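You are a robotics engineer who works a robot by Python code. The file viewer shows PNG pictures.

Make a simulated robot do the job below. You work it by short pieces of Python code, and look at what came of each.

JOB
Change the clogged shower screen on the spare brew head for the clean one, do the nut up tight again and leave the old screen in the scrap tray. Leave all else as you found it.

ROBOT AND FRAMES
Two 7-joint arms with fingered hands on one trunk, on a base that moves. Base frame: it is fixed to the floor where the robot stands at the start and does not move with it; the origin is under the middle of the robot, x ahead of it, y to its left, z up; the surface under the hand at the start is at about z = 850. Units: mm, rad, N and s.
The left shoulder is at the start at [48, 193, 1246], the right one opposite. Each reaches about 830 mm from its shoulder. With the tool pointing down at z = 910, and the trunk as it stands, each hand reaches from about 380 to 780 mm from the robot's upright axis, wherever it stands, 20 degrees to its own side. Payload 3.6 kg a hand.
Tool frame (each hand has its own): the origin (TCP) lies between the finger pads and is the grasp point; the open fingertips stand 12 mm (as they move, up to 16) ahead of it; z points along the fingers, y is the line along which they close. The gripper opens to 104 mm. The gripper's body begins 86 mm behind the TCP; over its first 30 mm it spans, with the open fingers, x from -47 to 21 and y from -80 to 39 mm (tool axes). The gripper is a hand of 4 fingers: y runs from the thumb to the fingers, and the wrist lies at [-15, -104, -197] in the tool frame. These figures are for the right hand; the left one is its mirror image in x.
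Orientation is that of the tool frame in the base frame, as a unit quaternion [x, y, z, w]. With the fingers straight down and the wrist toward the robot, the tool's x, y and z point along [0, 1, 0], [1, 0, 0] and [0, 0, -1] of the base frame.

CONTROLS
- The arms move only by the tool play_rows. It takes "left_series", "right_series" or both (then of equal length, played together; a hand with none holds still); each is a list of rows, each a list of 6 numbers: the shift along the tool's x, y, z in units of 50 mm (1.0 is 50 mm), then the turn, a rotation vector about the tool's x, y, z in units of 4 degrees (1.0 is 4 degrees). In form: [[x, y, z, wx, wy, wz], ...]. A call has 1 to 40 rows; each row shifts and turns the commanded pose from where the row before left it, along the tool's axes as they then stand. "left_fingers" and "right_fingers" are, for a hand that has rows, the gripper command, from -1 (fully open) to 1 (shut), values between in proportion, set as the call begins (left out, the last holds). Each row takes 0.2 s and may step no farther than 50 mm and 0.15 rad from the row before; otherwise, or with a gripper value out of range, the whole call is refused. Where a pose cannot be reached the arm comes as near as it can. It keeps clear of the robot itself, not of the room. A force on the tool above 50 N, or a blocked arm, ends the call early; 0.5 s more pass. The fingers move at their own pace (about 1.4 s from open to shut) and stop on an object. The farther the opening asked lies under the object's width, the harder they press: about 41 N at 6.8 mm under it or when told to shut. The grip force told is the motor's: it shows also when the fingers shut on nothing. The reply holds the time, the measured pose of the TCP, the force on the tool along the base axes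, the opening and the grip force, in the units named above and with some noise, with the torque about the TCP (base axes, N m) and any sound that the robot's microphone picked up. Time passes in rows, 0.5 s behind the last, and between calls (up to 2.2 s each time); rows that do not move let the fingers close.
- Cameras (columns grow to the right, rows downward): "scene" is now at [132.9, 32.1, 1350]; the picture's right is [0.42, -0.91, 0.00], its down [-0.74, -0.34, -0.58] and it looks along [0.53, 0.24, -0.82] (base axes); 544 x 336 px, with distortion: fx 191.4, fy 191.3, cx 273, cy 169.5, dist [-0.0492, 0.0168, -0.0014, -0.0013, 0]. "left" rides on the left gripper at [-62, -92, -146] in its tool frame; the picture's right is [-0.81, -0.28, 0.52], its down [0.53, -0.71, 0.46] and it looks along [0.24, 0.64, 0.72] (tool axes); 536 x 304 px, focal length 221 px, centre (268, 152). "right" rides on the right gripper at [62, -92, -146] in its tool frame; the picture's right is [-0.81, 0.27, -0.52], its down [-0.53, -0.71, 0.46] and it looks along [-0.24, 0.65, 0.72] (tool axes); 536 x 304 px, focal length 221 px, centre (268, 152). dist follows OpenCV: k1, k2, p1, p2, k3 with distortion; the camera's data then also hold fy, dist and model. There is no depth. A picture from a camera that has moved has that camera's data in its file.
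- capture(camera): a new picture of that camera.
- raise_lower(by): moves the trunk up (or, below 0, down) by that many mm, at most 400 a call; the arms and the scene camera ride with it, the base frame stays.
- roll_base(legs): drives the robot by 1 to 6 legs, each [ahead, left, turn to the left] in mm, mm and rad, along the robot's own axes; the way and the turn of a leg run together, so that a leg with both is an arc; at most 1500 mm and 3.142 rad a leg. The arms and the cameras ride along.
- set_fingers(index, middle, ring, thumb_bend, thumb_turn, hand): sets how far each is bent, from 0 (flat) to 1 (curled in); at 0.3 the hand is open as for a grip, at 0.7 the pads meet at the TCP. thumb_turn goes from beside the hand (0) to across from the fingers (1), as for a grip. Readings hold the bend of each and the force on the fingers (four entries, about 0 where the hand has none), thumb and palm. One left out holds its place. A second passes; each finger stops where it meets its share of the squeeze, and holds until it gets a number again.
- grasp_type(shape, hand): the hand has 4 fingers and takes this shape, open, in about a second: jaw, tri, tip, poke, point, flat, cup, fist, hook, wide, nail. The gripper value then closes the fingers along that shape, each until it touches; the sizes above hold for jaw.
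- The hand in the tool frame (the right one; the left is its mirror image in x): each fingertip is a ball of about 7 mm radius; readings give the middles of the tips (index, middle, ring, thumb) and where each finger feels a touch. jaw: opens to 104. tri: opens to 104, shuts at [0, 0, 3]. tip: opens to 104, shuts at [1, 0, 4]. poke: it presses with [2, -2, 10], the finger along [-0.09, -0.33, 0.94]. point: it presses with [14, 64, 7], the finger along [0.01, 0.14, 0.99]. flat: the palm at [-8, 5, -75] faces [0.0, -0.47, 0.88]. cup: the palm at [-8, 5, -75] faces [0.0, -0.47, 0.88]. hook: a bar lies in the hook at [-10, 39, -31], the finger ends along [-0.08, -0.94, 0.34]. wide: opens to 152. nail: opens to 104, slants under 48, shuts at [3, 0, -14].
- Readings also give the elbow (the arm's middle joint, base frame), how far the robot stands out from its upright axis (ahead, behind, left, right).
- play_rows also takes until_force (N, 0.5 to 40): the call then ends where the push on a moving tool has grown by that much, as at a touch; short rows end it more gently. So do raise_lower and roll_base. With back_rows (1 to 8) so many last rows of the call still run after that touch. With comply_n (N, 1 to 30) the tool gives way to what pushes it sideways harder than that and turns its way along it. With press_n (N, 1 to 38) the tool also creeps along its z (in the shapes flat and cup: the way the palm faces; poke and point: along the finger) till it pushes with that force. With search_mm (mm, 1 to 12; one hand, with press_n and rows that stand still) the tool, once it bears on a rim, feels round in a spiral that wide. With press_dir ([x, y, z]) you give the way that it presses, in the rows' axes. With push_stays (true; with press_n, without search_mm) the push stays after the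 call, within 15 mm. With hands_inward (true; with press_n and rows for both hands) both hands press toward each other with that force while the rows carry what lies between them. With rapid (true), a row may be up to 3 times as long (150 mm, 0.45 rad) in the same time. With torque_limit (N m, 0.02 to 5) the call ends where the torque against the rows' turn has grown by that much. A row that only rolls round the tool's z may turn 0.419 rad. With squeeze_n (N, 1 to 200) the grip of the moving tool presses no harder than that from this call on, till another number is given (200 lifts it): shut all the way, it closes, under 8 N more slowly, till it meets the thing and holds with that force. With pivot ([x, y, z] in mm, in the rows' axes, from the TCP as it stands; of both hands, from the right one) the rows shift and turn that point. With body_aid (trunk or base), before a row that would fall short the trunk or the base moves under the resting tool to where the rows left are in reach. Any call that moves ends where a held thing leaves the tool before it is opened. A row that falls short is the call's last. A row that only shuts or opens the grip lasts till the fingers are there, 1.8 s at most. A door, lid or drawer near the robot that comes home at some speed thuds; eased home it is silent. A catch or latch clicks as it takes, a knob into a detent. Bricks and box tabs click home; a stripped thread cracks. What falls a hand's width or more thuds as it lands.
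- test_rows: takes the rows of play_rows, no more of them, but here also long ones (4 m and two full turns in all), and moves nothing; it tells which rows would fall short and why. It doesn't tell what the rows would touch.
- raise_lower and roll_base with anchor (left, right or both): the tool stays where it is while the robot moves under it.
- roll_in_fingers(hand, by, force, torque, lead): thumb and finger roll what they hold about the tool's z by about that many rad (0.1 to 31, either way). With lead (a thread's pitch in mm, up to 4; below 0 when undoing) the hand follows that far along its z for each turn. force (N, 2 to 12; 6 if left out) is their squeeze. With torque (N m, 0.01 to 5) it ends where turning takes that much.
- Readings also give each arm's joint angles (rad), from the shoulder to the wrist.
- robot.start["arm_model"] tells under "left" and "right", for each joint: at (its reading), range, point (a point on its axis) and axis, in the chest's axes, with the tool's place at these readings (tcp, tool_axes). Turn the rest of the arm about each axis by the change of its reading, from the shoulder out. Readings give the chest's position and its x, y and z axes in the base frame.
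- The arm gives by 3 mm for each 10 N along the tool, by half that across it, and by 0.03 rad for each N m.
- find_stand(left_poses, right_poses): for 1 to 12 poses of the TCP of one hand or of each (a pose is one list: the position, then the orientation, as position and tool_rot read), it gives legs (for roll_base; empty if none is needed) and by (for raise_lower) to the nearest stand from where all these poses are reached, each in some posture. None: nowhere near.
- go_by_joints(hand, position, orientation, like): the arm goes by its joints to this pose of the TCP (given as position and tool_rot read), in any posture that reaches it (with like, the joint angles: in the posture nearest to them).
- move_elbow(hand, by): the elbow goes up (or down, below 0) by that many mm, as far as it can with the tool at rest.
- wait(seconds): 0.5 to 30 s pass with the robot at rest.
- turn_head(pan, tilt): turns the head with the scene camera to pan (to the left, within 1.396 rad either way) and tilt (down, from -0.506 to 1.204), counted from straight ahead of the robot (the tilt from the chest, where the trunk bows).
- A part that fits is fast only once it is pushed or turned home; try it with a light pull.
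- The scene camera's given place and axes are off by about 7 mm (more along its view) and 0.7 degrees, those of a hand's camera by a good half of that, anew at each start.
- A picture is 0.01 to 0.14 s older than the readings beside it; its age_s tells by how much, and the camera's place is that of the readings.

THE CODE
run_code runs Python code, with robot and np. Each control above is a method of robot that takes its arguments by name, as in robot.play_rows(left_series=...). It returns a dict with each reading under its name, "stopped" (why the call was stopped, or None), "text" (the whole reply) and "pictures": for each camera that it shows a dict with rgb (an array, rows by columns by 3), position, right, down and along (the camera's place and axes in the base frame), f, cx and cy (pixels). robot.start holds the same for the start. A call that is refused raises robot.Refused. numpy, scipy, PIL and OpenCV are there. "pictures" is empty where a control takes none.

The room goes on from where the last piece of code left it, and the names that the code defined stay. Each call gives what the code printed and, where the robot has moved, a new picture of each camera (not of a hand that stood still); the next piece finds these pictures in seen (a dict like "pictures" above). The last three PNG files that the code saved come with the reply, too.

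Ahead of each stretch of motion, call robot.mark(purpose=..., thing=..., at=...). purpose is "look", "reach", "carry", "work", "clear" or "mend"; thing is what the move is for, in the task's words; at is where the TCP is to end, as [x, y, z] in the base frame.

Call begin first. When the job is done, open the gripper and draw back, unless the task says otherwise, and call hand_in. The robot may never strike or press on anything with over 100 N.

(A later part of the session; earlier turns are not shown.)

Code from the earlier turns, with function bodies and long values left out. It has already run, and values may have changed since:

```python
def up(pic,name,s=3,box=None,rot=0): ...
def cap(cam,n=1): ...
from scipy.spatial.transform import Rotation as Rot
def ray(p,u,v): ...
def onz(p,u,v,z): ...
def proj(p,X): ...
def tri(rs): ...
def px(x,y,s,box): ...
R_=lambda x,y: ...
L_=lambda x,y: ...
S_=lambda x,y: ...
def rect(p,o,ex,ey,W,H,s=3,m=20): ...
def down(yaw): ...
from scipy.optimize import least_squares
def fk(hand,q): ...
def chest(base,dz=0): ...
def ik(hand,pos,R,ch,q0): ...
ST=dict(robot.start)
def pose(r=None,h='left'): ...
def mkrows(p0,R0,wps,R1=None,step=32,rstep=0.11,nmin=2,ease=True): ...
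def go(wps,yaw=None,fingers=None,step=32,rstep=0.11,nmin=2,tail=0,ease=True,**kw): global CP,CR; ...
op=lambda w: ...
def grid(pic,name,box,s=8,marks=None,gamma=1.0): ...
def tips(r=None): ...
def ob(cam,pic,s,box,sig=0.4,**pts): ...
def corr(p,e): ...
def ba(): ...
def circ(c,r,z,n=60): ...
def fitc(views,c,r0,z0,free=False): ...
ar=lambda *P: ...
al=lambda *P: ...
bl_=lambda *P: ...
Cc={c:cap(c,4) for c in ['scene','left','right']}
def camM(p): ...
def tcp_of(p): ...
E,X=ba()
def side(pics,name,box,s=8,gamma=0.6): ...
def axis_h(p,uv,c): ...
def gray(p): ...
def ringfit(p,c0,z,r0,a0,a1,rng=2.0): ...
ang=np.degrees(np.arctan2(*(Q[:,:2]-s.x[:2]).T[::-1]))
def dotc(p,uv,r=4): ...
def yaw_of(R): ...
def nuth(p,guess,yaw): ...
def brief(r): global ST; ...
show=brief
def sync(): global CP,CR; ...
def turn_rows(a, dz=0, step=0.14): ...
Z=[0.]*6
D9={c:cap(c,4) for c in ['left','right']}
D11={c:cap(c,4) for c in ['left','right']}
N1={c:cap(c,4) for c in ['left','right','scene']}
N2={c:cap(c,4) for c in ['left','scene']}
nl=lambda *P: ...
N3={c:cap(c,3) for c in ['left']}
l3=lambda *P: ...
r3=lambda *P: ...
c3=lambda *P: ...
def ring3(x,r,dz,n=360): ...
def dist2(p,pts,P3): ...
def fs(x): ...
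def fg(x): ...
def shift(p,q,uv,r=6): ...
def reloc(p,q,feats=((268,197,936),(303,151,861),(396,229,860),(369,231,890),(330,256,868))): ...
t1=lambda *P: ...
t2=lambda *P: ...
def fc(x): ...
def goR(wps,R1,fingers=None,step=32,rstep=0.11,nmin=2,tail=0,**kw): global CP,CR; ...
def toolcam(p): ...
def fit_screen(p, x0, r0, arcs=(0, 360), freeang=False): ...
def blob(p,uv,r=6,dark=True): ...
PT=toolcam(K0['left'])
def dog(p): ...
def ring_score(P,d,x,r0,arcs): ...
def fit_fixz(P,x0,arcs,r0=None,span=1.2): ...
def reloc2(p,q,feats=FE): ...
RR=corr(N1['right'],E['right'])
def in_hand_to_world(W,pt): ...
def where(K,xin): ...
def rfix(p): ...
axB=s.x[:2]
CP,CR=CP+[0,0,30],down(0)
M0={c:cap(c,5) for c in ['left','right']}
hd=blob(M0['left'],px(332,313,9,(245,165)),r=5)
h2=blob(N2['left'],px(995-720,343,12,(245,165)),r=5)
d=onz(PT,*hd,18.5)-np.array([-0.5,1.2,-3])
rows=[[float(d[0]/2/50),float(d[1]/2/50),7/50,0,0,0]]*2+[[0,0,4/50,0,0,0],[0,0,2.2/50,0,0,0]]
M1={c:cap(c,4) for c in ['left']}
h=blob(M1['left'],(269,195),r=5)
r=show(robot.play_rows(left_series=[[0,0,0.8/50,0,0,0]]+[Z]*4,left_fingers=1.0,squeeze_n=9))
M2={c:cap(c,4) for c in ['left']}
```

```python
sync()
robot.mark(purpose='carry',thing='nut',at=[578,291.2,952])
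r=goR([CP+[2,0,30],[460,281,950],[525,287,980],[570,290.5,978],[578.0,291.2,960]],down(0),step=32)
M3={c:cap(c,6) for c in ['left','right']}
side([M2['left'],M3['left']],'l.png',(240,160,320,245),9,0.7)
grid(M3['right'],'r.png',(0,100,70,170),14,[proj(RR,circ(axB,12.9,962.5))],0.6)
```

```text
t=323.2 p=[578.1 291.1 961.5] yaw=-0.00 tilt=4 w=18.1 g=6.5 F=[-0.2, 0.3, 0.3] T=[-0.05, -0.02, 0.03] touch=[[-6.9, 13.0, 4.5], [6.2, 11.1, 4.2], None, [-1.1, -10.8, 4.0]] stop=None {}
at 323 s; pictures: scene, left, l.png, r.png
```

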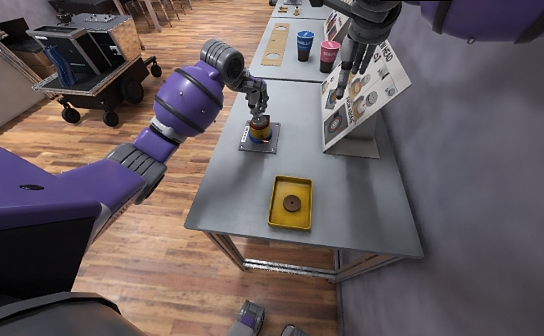

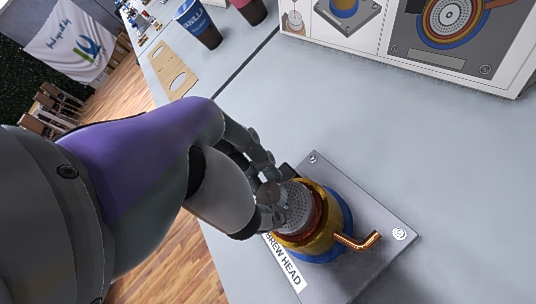

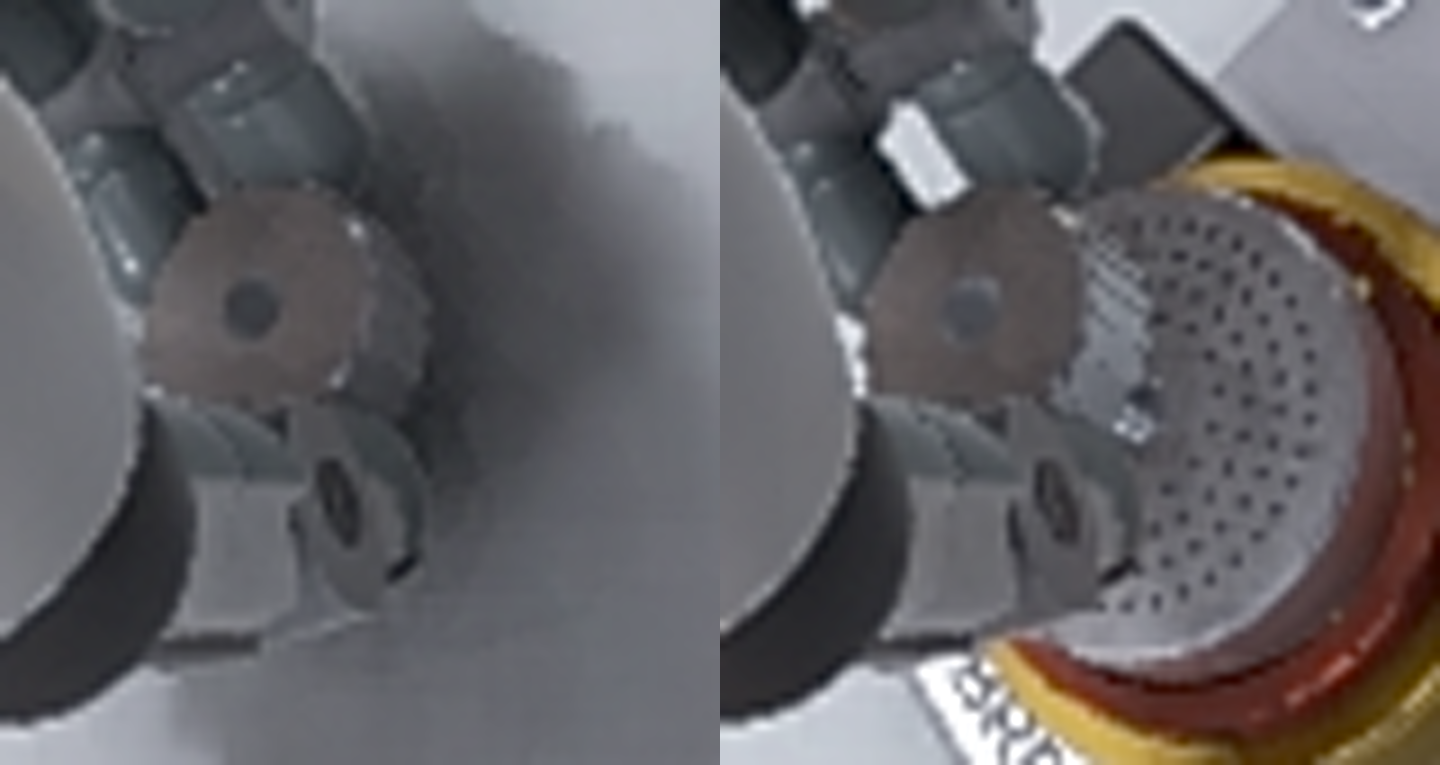

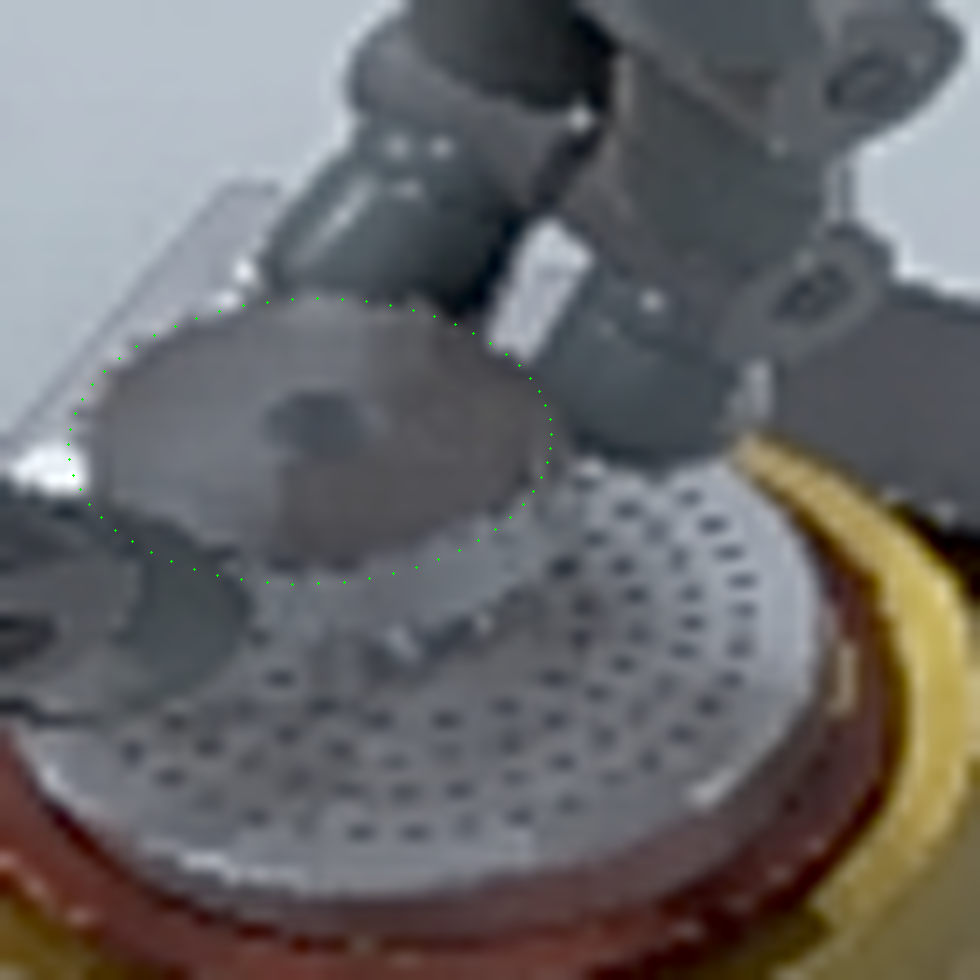

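```python
def nut_off(M,dl,dr,yaw=0):
    Lc=corr(M['left'],E['left']); off=np.degrees(yaw-1.053)
    cc,f=fit_fixz(Lc,[580,290.4],(ang[1]+off,ang[-2]+off)) if False else fit_fixz(Lc,[580,290.4,930],(ang[-2]+off,ang[1]+off),span=1.5)
    o,d=ray(Lc,*dl); o=o-np.r_[cc,0]
    q,sh=rfix(M['right']); o2,d2=ray(q,*dr); o2=o2-np.r_[axB,0]
    return tri([(o,d),(o2,d2)]),cc,round(f,3)
print('ref tight',nut_off(Cc,px(386,452,10,(230,150)),px(266,488,10,(0,90))))
print('ref end',nut_off(D11,px(1003-720,338,12,(245,165)),px(958-700,305,10,(0,105))))
print('now',nut_off(M3,px(971-720,310,9,(240,160)),px(316,425,14,(0,100))))
```

```text
ref tight ((array([ -0.53,  -0.22, 946.88]), array([0.19, 0.19])), array([579.  , 290.78]), np.float64(-0.076))
ref end ((array([  3.79,   6.08, 942.7 ]), array([0.84, 0.84])), array([581.86, 288.74]), np.float64(-0.103))
now ((array([  0.99,   1.09, 961.1 ]), array([0.63, 0.63])), array([580.23, 291.86]), np.float64(-0.123))
at 323 s; pictures: none, as the robot has not moved
```

```python
r=show(robot.play_rows(left_series=[[0,0,2/50,0,0,0]]*2+[[0,0,1.3/50,0,0,0]]*8,until_force=2.5))
M4={c:cap(c,5) for c in ['left','right']}
side([D9['right'],M4['right']],'r.png',(0,110,60,170),12,0.6)
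side([D11['left'],M4['left']],'l.png',(245,165,325,245),9,0.6)
```

```text
t=325.5 p=[578.4 289.9 950.5] yaw=-0.00 tilt=4 w=18.2 g=8.7 F=[-1.5, 0.0, 1.1] T=[-0.01, -0.01, 0.01] touch=[[-7.9, 12.3, 2.5], [6.1, 9.5, 3.3], None, [-0.8, -11.1, 2.8]] stop=stopped in row 9 (left hand): the force on the tool changed by as much as was asked; the commanded pose now lies on the row's line, as far along as the tool got {'stopped in row 9 (left hand)': "the force on the tool changed by as much as was asked; the commanded pose now lies on the row's line, as far along as the tool got"}
at 325 s; pictures: scene, left, r.png, l.png
```

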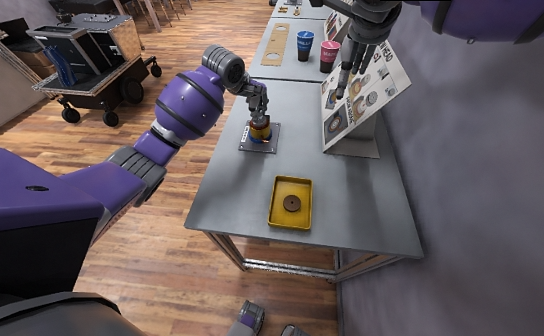

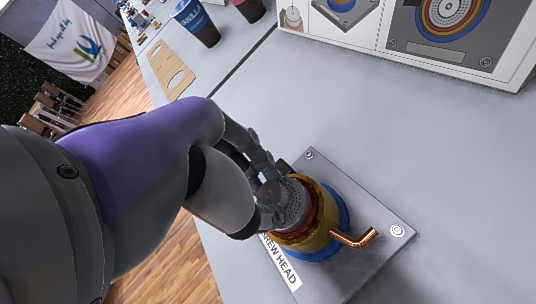

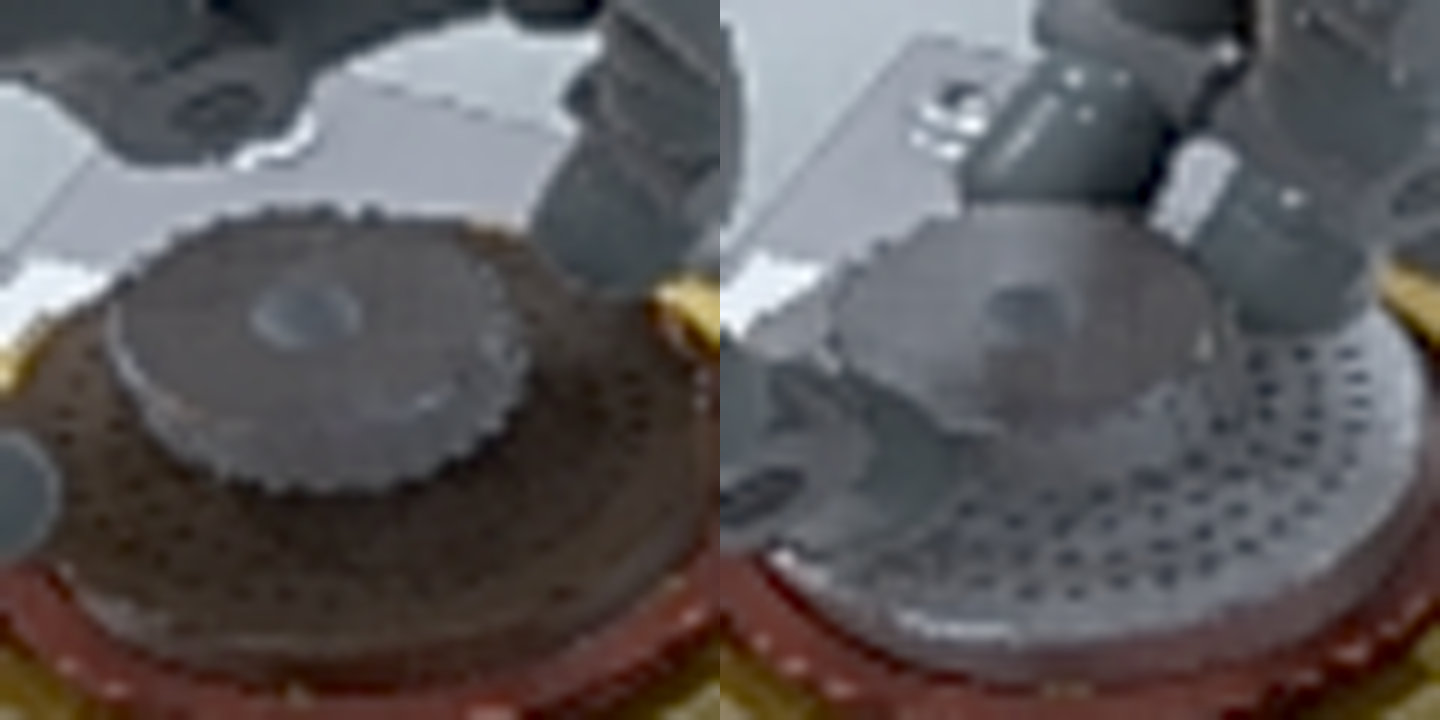

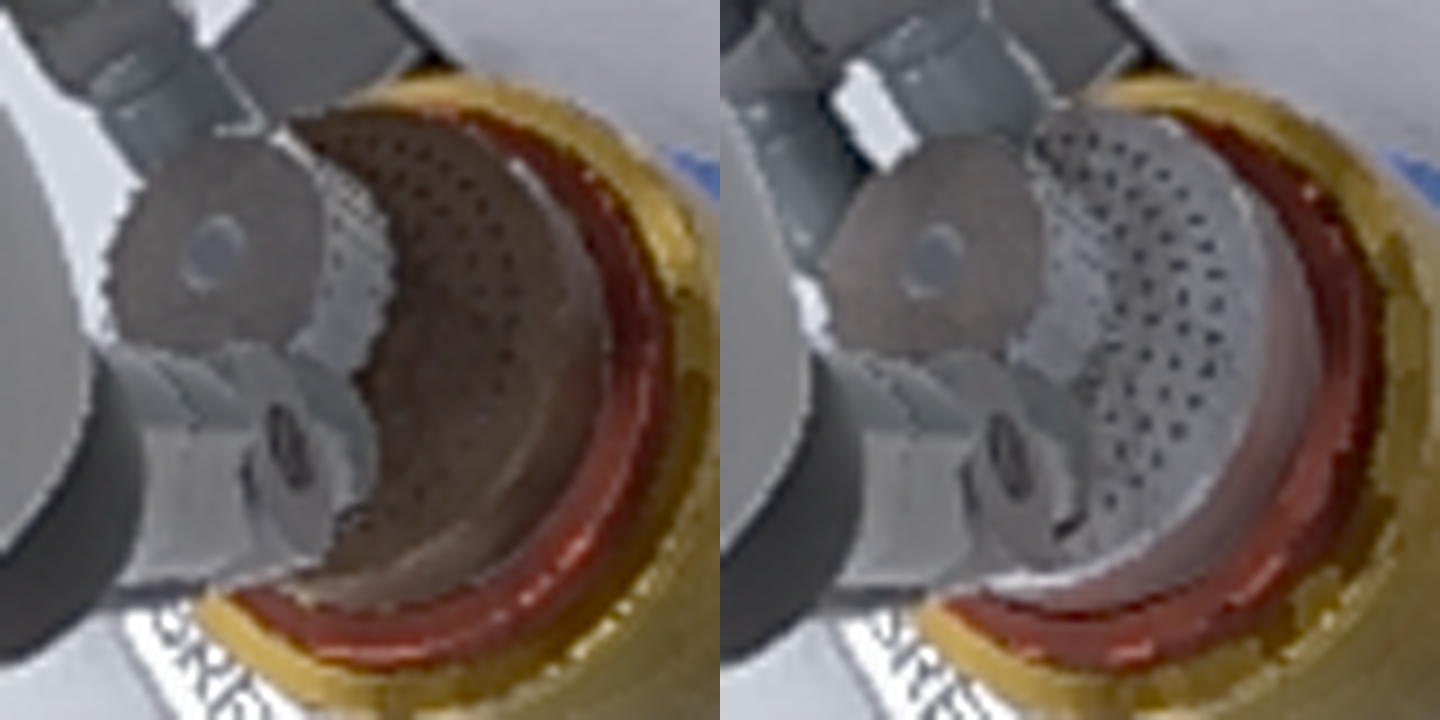

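```python
robot.mark(purpose='work',thing='nut',at=[578.5,290.5,950])
PV=[-0.5,1.0,0]
r=show(robot.play_rows(left_series=turn_rows(1.25,0,step=0.09)+[Z]*2,press_n=3,pivot=PV,torque_limit=0.15))
print(r['left_finger forces'],r['left_joint angles'],r['left_elbow'],r.get("left joints allow a turn about the tool's z of"))
M5={c:cap(c,4) for c in ['left','right']}
side([M4['right'],M5['right']],'r.png',(0,110,60,170),12,0.6)
side([M4['left'],M5['left']],'l.png',(245,165,325,245),9,0.6)
```

```text
t=329.4 p=[578.9 291.6 949.7] yaw=-1.25 tilt=3 w=19.3 g=9.1 F=[0.64, 0.52, 2.61] T=[-0.03, 0.0, 0.03] touch=[[-8.2, 12.9, 2.7], [6.2, 10.9, 3.1], None, [-0.2, -11.1, 2.8]] stop=None {}
[4.6, 4.6, 0.0, 0.1, 8.0, 0.1] [1.285, 0.592, -0.405, 0.934, 1.309, -1.587, -1.251] [274.6, 354.0, 1111.6] [0.349, -3.491]
at 329 s; pictures: scene, left, r.png, l.png
```

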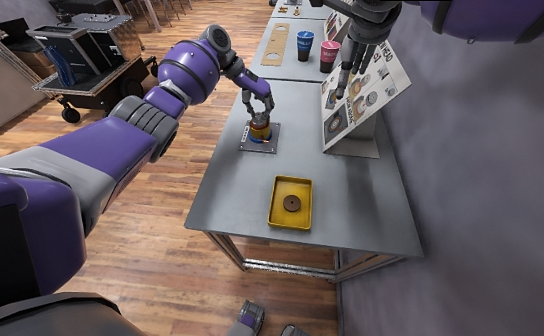

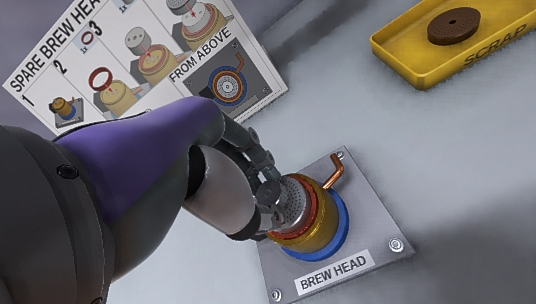

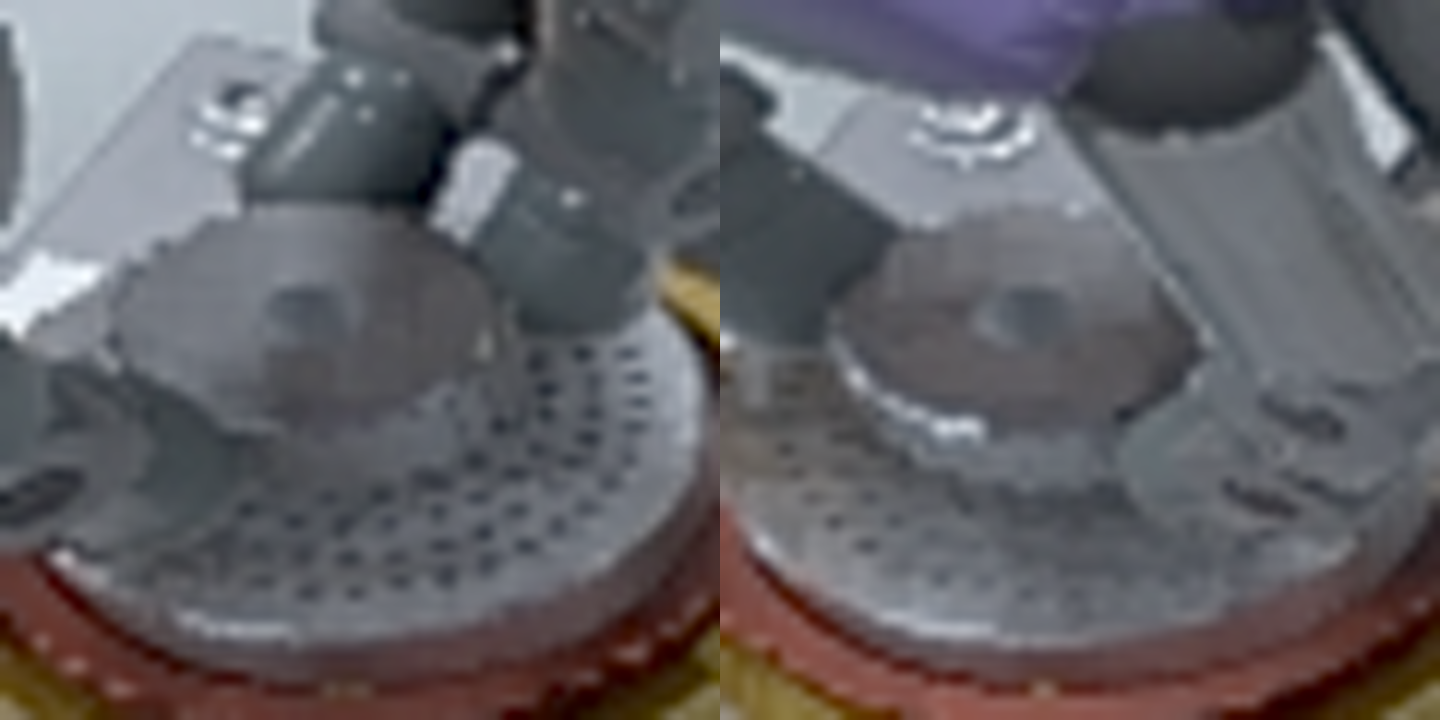

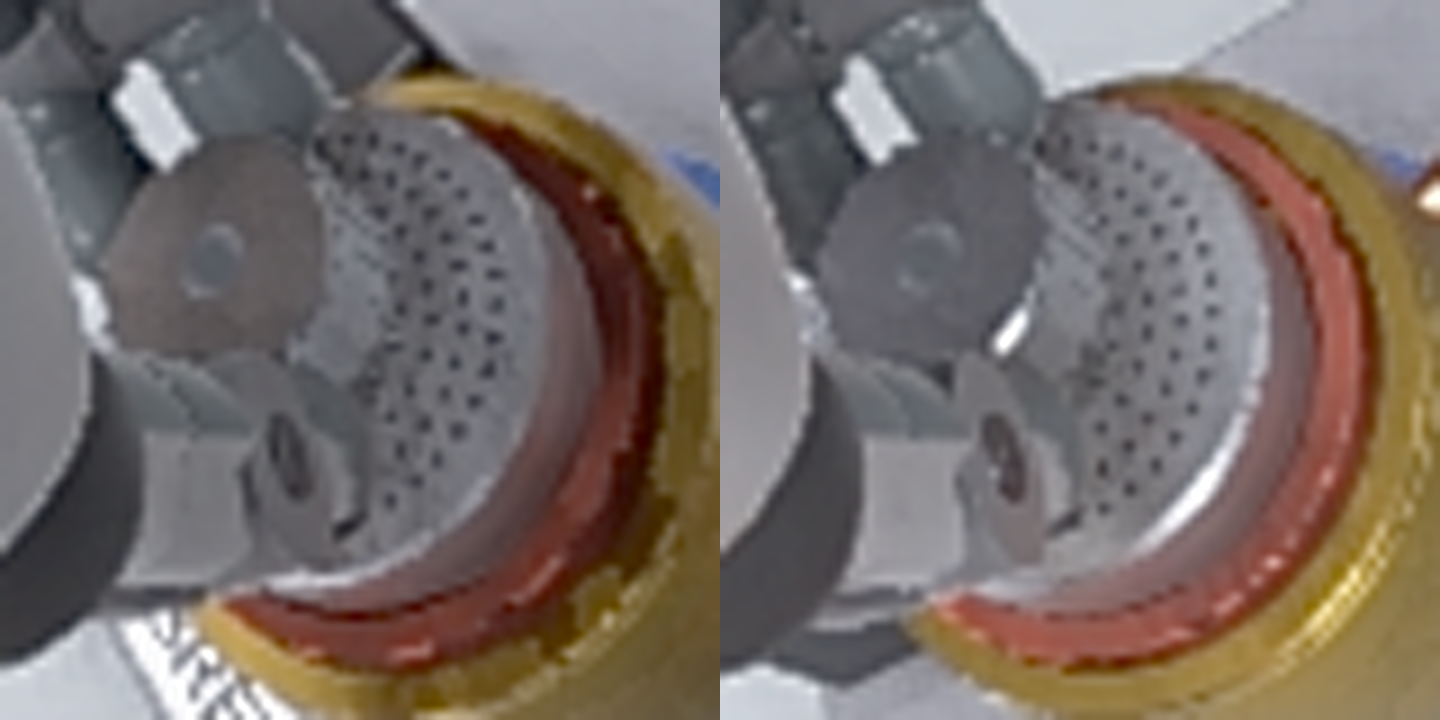

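```python
AX=np.array([579.2,290.8]); turned=1.25; Z0=950.2
def swing(yaw_to,z_to):
    p,R=pose(); y=yaw_of(R)
    R1=down(yaw_to); tgt=np.r_[AX-R1.apply(PV)[:2],z_to]
    # turn about the nut's axis, spreading the small correction over the way
    a=yaw_to-y; n=int(np.ceil(abs(a)*1.2/0.14)); t=np.arange(1,n+1)/n; s=0.6*t+0.4*t*t*(3-2*t)
    c0=p+R.apply(PV); c1=tgt+R1.apply(PV); tilt=(down(y).inv()*R).as_rotvec()*0.5
    R=down(y)*Rot.from_rotvec(tilt); rows=[Z]
    for k in s:
        Rk=down(y+a*k)*Rot.from_rotvec(tilt*(1-k)); pk=c0+(c1-c0)*k-Rk.apply(PV)
        rows.append([float(v) for v in np.r_[R.inv().apply(pk-p)/50,(R.inv()*Rk).as_rotvec()/np.radians(4)]]); p,R=pk,Rk
    return show(robot.play_rows(left_series=rows,left_fingers=op(38)))
def grip(n=10):
    r=show(robot.play_rows(left_series=[Z]*2,left_fingers=1.0,squeeze_n=n)); t=r.get('left_touch')
    ok=bool(t and t[3] and (t[0] or t[1])) and 14<r['left_width']<27
    return ok
def stroke(a,press=None,tl=0.14,step=0.11):
    global turned
    y0=yaw_of(pose()[1]); kw=dict(press_n=press) if press else {}
    r=show(robot.play_rows(left_series=turn_rows(a,0 if press else -a/6.283,step=step),pivot=PV,torque_limit=tl,**kw))
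    turned+=y0-yaw_of(pose()[1]); F=np.array(r['left_contact_force'])
    print('   turns',round(turned/6.283,2),r['left_finger forces'])
    return r['stopped'] is None and np.linalg.norm(F[:2])<6 and r['left_width']>14
robot.mark(purpose='work',thing='nut',at=[579,290.8,949])
for i in range(2):
    swing(1.0,Z0-turned/6.283+0.5)
    if not grip(): print('grip?'); break
    if not stroke(2.25,press=3): print('stroke?'); break
M6={c:cap(c,4) for c in ['left','right']}
side([M5['right'],M6['right']],'r.png',(0,110,60,170),12,0.6)
side([M5['left'],M6['left']],'l.png',(245,165,325,245),9,0.6)
up(M6['left'],'s.png',5,(0,0,300,150))
```

```text
t=334.8 p=[579.9 288.8 949.5] yaw=1.00 tilt=4 w=38.8 g=0.1 F=[0.7, -0.3, -0.5] T=[0.0, 0.01, 0.0] touch=None stop=None {}
t=336.7 p=[579.8 288.7 949.4] yaw=1.00 tilt=4 w=18.7 g=7.0 F=[-0.21, 0.0, 0.13] T=[0.0, 0.04, 0.01] touch=[[-4.2, 11.9, 4.7], [4.6, 12.4, 3.9], None, [0.0, -11.7, 3.9]] stop=None {}
t=342.1 p=[579.3 289.9 947.7] yaw=-1.25 tilt=6 w=19.5 g=9.5 F=[-5.9, -2.1, 2.1] T=[-0.02, -0.03, -0.03] touch=[[-4.6, 11.1, 3.8], [5.2, 13.2, 4.4], None, [-0.2, -11.7, 1.9]] stop=None {}
   turns 0.56 [5.6, 7.1, 0.1, 0.0, 8.7, 0.1]
stroke?
at 342 s; pictures: scene, r.png, l.png, s.png
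```

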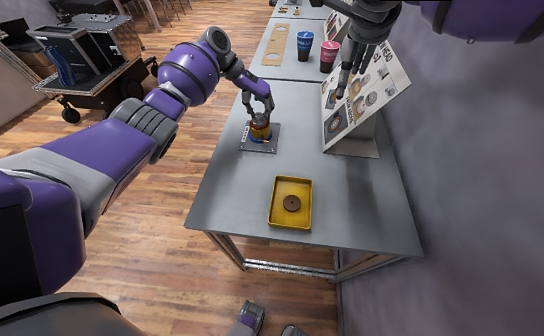

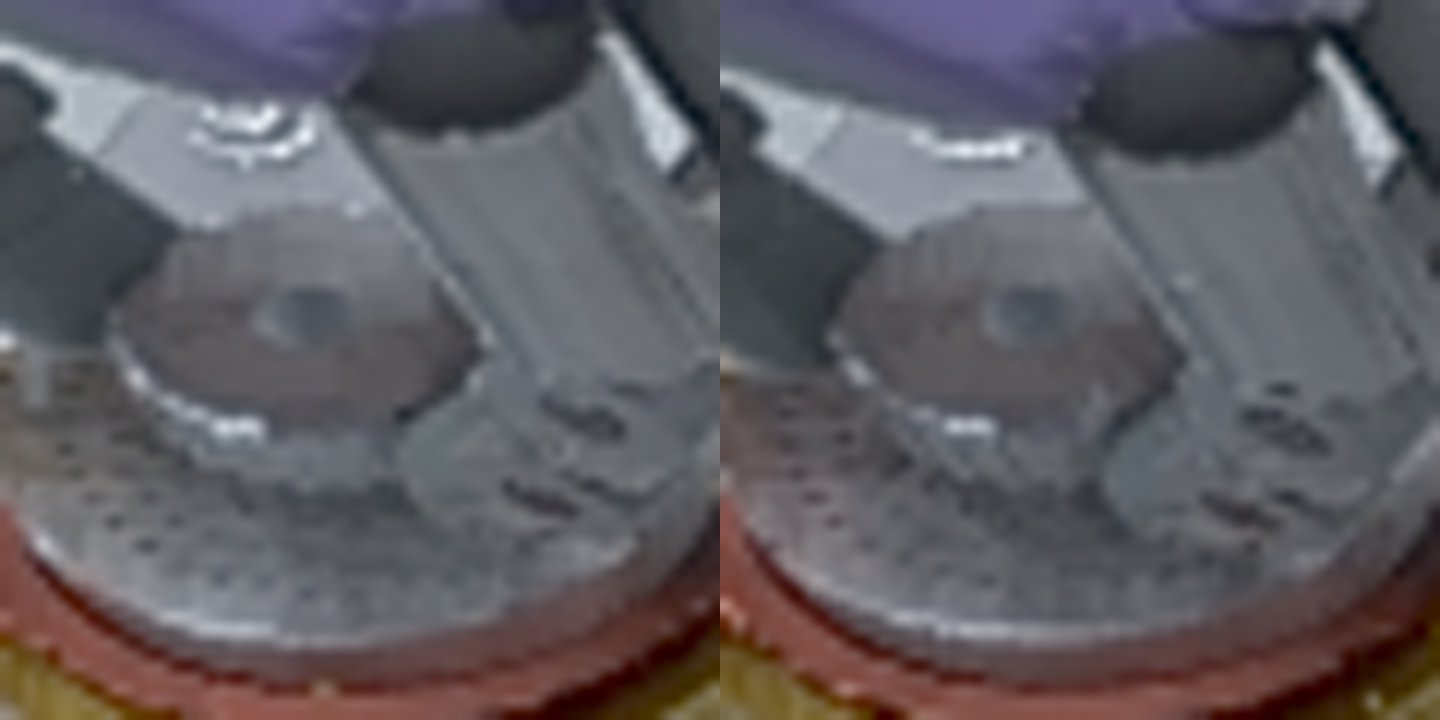

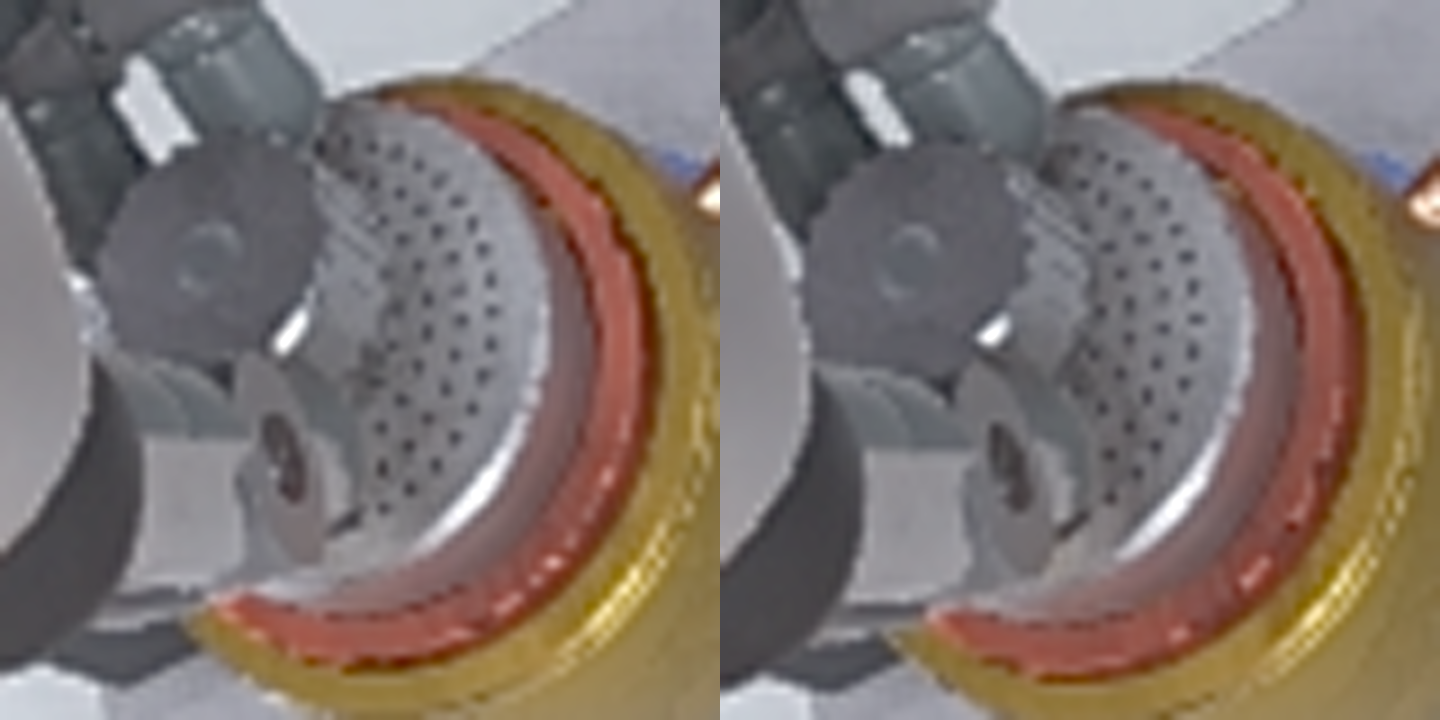

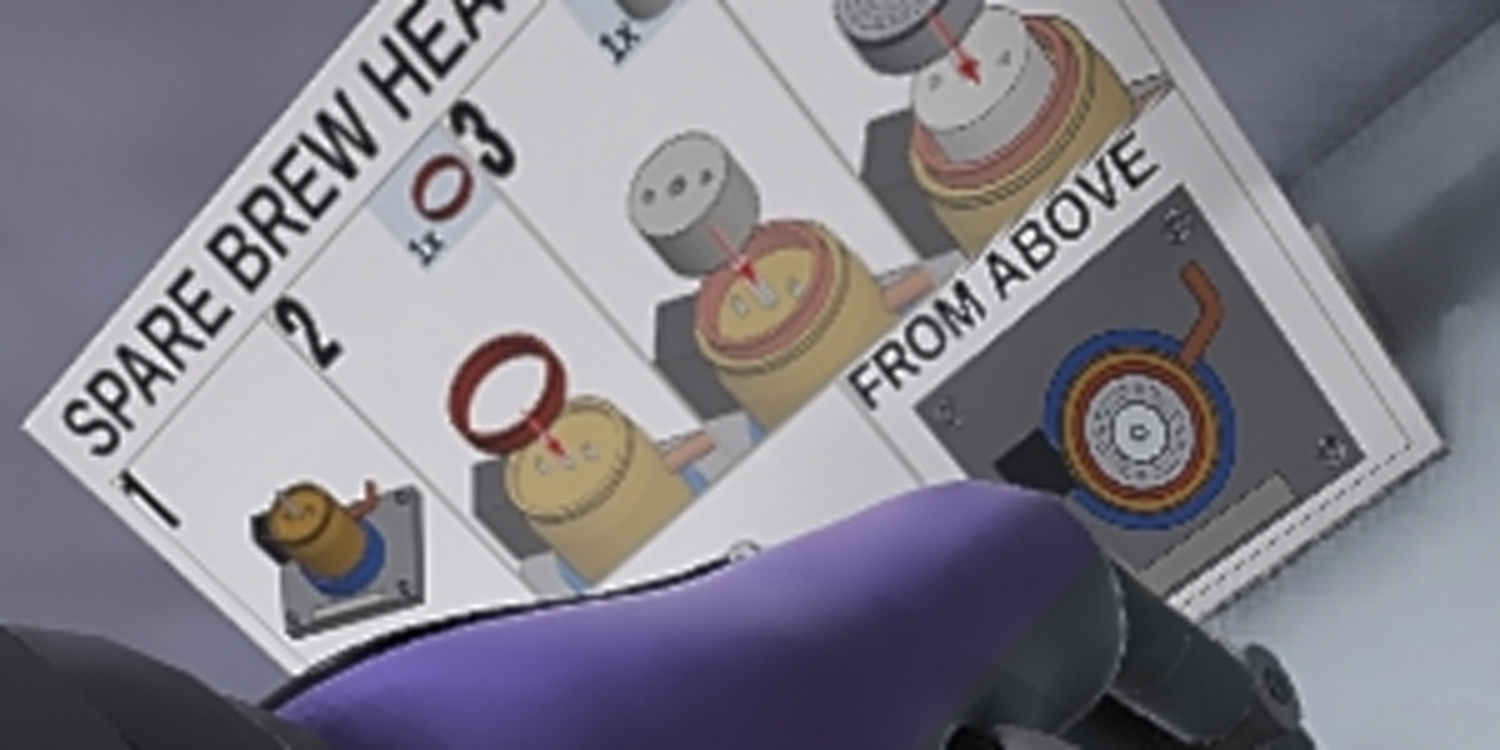

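```python
def centre():
    t=[x for x in ST['left_touch'] if x]; Q=np.array(t)[:,:2]
    s=least_squares(lambda c:np.r_[(np.linalg.norm(Q-c[:2],axis=1)-c[2])/0.6,(c[2]-12.4)/0.5,(c[0]-0.1)/0.9,(c[1]-0.5)/1.5],[0,0.5,12.4]); return s.x[:2]
PV=[0.1,0.5,0]; AX=np.array([579.4,290.4])
def cycle(press=None,tl=0.14,sq=10):
    global PV
    PV=[0.1,0.5,0]
    swing(1.0,Z0-turned/6.283+0.6)
    if not grip(sq): print('grip?'); return False
    c_=centre(); PV=[float(c_[0]),float(c_[1]),0]; print('   centre',c_)
    return stroke(2.25,press=press,tl=tl)
for i in range(3):
    if not cycle(press=2.5): break
M7={c:cap(c,4) for c in ['left','right']}
side([M5['right'],M7['right']],'r.png',(0,110,60,170),12,0.6)
side([M5['left'],M7['left']],'l.png',(245,165,325,245),9,0.6)
```

```text
t=347.5 p=[581.1 291.4 947.2] yaw=0.99 tilt=6 w=38.2 g=0.1 F=[0.4, 0.1, 0.1] T=[0.01, -0.06, 0.01] touch=None stop=None {}
t=349.2 p=[581.3 291.3 947.7] yaw=0.99 tilt=4 w=17.9 g=7.0 F=[0.11, 0.29, 0.1] T=[0.04, 0.03, 0.02] touch=[[-6.2, 7.9, 3.7], [7.2, 8.9, 4.2], None, [0.5, -14.3, 2.8]] stop=None {}
   centre [ 0.77 -1.8 ]
t=354.7 p=[578.1 287.  945.4] yaw=-1.26 tilt=3 w=18.6 g=10.1 F=[-2.1, -0.2, 2.7] T=[0.01, -0.02, 0.02] touch=[[-5.4, 8.7, 4.0], [8.3, 8.9, 3.4], None, [1.2, -14.5, 1.9]] stop=None {}
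   turns 0.91 [2.8, 4.9, 0.0, 0.0, 8.2, 0.0]
t=360.3 p=[581.4 290.9 949.8] yaw=1.01 tilt=4 w=38.9 g=0.1 F=[0.3, 0.7, -0.2] T=[0.0, -0.01, -0.02] touch=None stop=None {}
t=362.0 p=[581.5 291.1 949.6] yaw=1.00 tilt=3 w=19.9 g=6.8 F=[-0.05, 0.14, 0.3] T=[0.01, 0.03, -0.01] touch=[[-5.8, 8.2, 3.9], [6.8, 7.6, 4.0], None, [1.0, -15.0, 2.8]] stop=None {}
   centre [ 0.05 -2.5 ]
t=367.5 p=[578.2 286.7 948. ] yaw=-1.25 tilt=0 w=18.8 g=9.6 F=[-1.1, 1.7, 0.2] T=[0.02, -0.02, 0.04] touch=[[-5.8, 6.8, 4.0], [6.8, 8.4, 3.6], None, [0.9, -15.5, 3.4]] stop=None {}
   turns 1.27 [2.0, 5.1, 0.1, 0.0, 8.8, 0.1]
t=372.9 p=[581.1 291.4 950.2] yaw=1.00 tilt=2 w=38.5 g=0.0 F=[-0.2, -0.1, 0.2] T=[-0.02, 0.01, 0.03] touch=None stop=None {}
t=374.4 p=[581.  291.5 950.1] yaw=1.00 tilt=4 w=19.6 g=7.1 F=[0.18, 0.48, 0.15] T=[0.0, -0.01, 0.02] touch=[[-7.4, 9.2, 4.2], [6.2, 9.7, 4.2], None, [0.0, -13.8, 2.9]] stop=None {}
   centre [-0.08 -1.05]
t=379.8 p=[579.6 288.7 948.8] yaw=-1.25 tilt=3 w=19.5 g=9.6 F=[-2.4, 2.4, 2.5] T=[-0.02, 0.0, 0.01] touch=[[-8.4, 8.9, 3.8], [6.9, 8.9, 3.0], None, [-0.8, -14.3, 2.1]] stop=None {}
   turns 1.63 [3.7, 3.4, 0.0, 0.1, 8.9, 0.0]
at 380 s; pictures: scene, r.png, l.png
```

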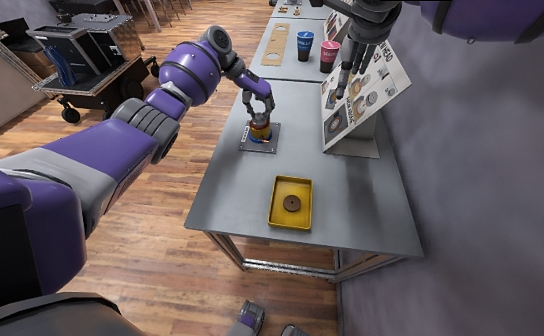

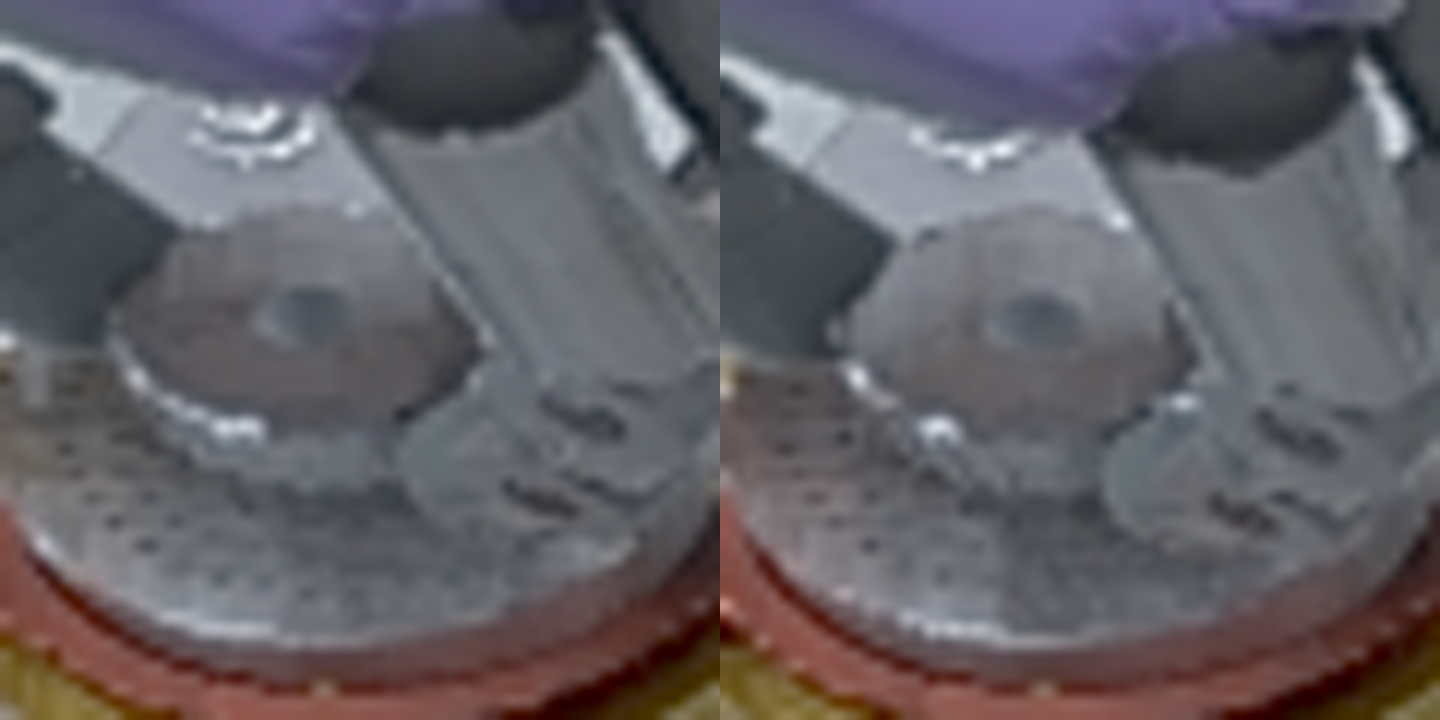

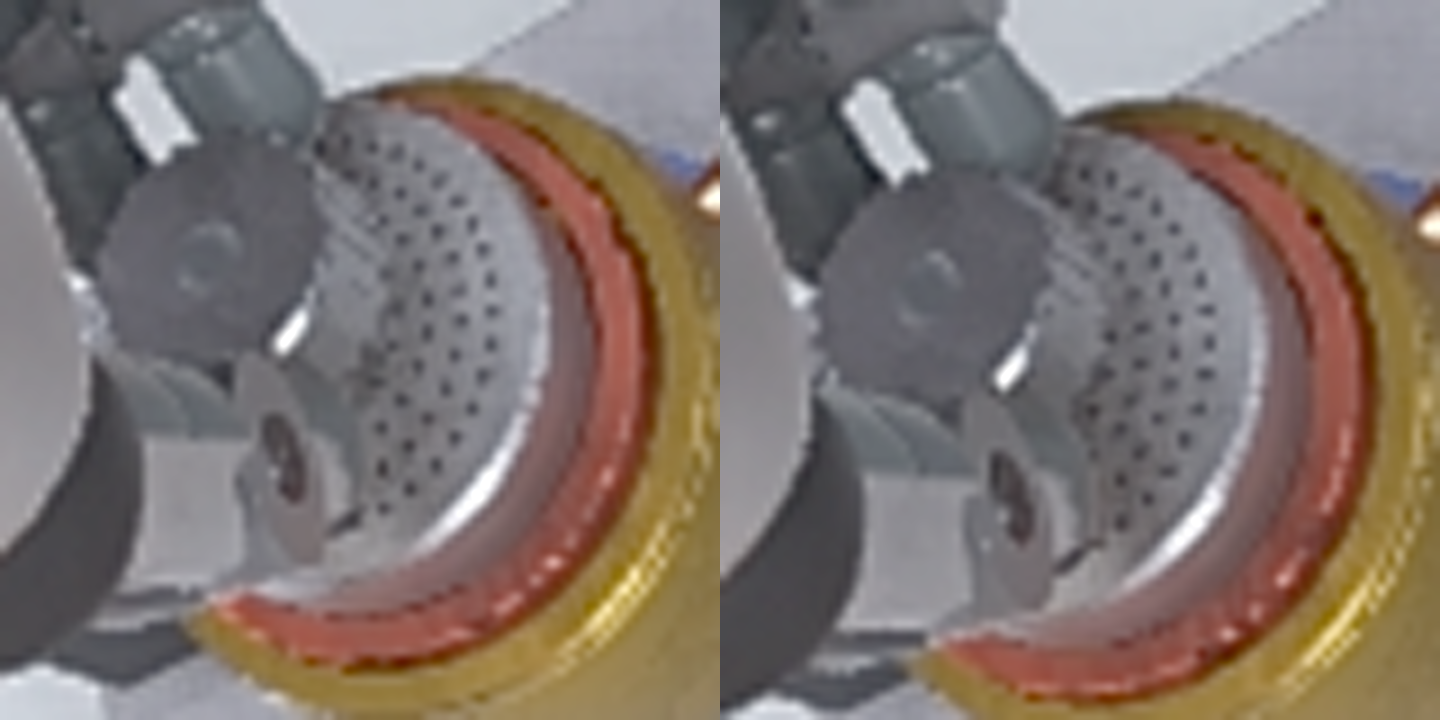

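```python
AX=np.array([578.6,289.8]); Z0=949.6
robot.mark(purpose='work',thing='nut',at=[579.3,290.3,945])
for i in range(6):
    if not cycle(press=2.0): break
M8={c:cap(c,4) for c in ['left','right']}
side([M7['right'],M8['right']],'r.png',(0,110,60,170),12,0.6)
side([M7['left'],M8['left']],'l.png',(245,165,325,245),9,0.6)
```

```text
t=385.4 p=[578.4 288.1 947.6] yaw=1.00 tilt=2 w=39.8 g=0.0 F=[-0.5, 0.2, -0.3] T=[0.0, -0.01, 0.01] touch=None stop=None {}
t=387.1 p=[578.3 288.5 947.2] yaw=1.00 tilt=4 w=19.5 g=7.2 F=[0.3, 0.33, 0.37] T=[0.04, -0.05, -0.02] touch=[[-6.4, 12.0, 4.2], [5.5, 12.7, 3.7], None, [-1.1, -11.1, 3.4]] stop=None {}
   centre [0.14 1.32]
t=392.5 p=[578.  291.4 947.2] yaw=-1.25 tilt=2 w=19.8 g=9.7 F=[-4.4, -0.2, 1.8] T=[-0.05, 0.02, 0.03] touch=[[-5.7, 13.5, 3.8], [6.2, 11.9, 2.7], None, [-1.0, -10.8, 2.4]] stop=None {}
   turns 1.99 [3.9, 5.2, 0.0, 0.0, 8.5, 0.1]
t=399.0 p=[580.7 288.9 948. ] yaw=1.00 tilt=6 w=38.3 g=0.0 F=[-0.3, 0.3, -0.1] T=[-0.02, -0.02, -0.02] touch=None stop=None {}
t=400.9 p=[581.1 288.7 948. ] yaw=1.00 tilt=8 w=18.7 g=7.8 F=[0.61, 0.64, 0.1] T=[-0.02, -0.02, -0.01] touch=[[-5.2, 10.0, 4.2], [7.5, 12.8, 3.3], None, [-0.1, -11.9, 3.1]] stop=None {}
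   centre [1.91 0.62]
t=406.3 p=[577.5 289.2 946.4] yaw=-1.25 tilt=4 w=19.4 g=9.6 F=[-0.8, -2.0, 2.2] T=[-0.07, -0.03, 0.04] touch=[[-6.0, 10.2, 2.6], [7.9, 11.8, 4.7], None, [1.7, -12.1, 1.9]] stop=None {}
   turns 2.35 [4.3, 6.5, 0.1, 0.0, 8.1, 0.0]
t=412.2 p=[577.9 289.7 946.9] yaw=1.00 tilt=10 w=36.6 g=0.2 F=[-0.7, -0.6, -0.3] T=[-0.04, 0.01, 0.01] touch=None stop=None {}
t=413.9 p=[577.7 289.3 946.6] yaw=1.01 tilt=8 w=17.8 g=7.4 F=[-0.14, -0.12, 0.16] T=[0.01, 0.05, 0.02] touch=[[-5.7, 10.7, 4.2], [5.7, 10.8, 4.6], None, [-0.9, -13.0, 2.3]] stop=None {}
   centre [ 0.09 -0.38]
t=419.3 p=[578.2 289.8 947.1] yaw=-1.25 tilt=4 w=15.7 g=9.8 F=[4.4, 1.7, 1.6] T=[0.05, 0.0, 0.04] touch=[[-6.4, 10.0, 4.2], [8.7, 10.5, 3.9], None, [2.1, -12.1, 3.6]] stop=None {}
   turns 2.71 [4.5, 6.4, 0.0, 0.0, 10.4, 0.1]
t=425.4 p=[577.6 290.5 945.6] yaw=1.01 tilt=3 w=37.3 g=0.0 F=[0.3, -0.1, -0.2] T=[0.04, 0.01, -0.02] touch=None stop=None {}
t=427.1 p=[577.6 290.4 945.3] yaw=1.01 tilt=4 w=18.7 g=8.0 F=[-0.12, -0.05, -0.01] T=[-0.02, 0.02, -0.03] touch=[[-6.6, 12.1, 4.3], [6.5, 10.9, 4.2], None, [0.6, -11.4, 3.2]] stop=None {}
   centre [-0.52  0.95]
t=432.4 p=[580.3 291.1 943.7] yaw=-1.25 tilt=8 w=18.8 g=9.4 F=[-0.1, 1.2, 1.4] T=[0.01, -0.02, 0.01] touch=[[-5.7, 11.2, 4.1], [7.2, 10.0, 4.4], None, [1.1, -12.0, 2.3]] stop=None {}
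   turns 3.06 [5.2, 5.2, 0.0, 0.1, 10.3, 0.0]
t=438.0 p=[576.  288.5 947.1] yaw=1.00 tilt=4 w=36.9 g=0.0 F=[-0.7, 0.0, -1.2] T=[0.03, 0.02, -0.02] touch=None stop=None {}
t=439.7 p=[575.5 287.7 948. ] yaw=1.00 tilt=6 w=20.1 g=8.5 F=[0.66, 0.59, 0.11] T=[-0.04, -0.03, 0.01] touch=[[-6.8, 13.2, 4.0], [6.2, 12.0, 3.2], None, [-2.1, -10.5, 3.1]] stop=None {}
   centre [-0.65  1.85]
t=445.1 p=[580.  291.7 944.7] yaw=-1.25 tilt=11 w=17.8 g=9.5 F=[5.4, 1.2, 2.0] T=[-0.03, 0.0, 0.06] touch=[[-6.6, 12.9, 4.3], [7.0, 11.2, 3.5], None, [-0.7, -10.9, 3.4]] stop=None {}
   turns 3.42 [5.9, 4.8, 0.0, 0.0, 9.3, 0.1]
t=450.8 p=[574.9 289.1 946. ] yaw=1.00 tilt=8 w=38.5 g=0.1 F=[0.0, 0.5, -0.4] T=[0.02, -0.02, 0.0] touch=None stop=None {}
t=452.6 p=[575.2 290.3 945.3] yaw=1.00 tilt=10 w=20.0 g=7.3 F=[0.09, 0.49, 0.23] T=[0.01, 0.0, 0.01] touch=[[-7.9, 13.9, 4.2], [5.1, 9.3, 4.4], None, [-1.3, -9.9, 1.4]] stop=None {}
   centre [-2.82  1.89]
t=458.1 p=[582.  293.  944.9] yaw=-1.25 tilt=8 w=19.7 g=9.7 F=[3.3, -0.3, 1.5] T=[-0.01, -0.01, 0.04] touch=[[-7.7, 14.1, 3.7], [5.3, 8.6, 3.7], None, [-1.4, -10.3, 1.2]] stop=None {}
   turns 3.78 [4.6, 4.8, 0.0, 0.1, 7.8, 0.1]
at 458 s; pictures: scene, left, r.png, l.png
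```

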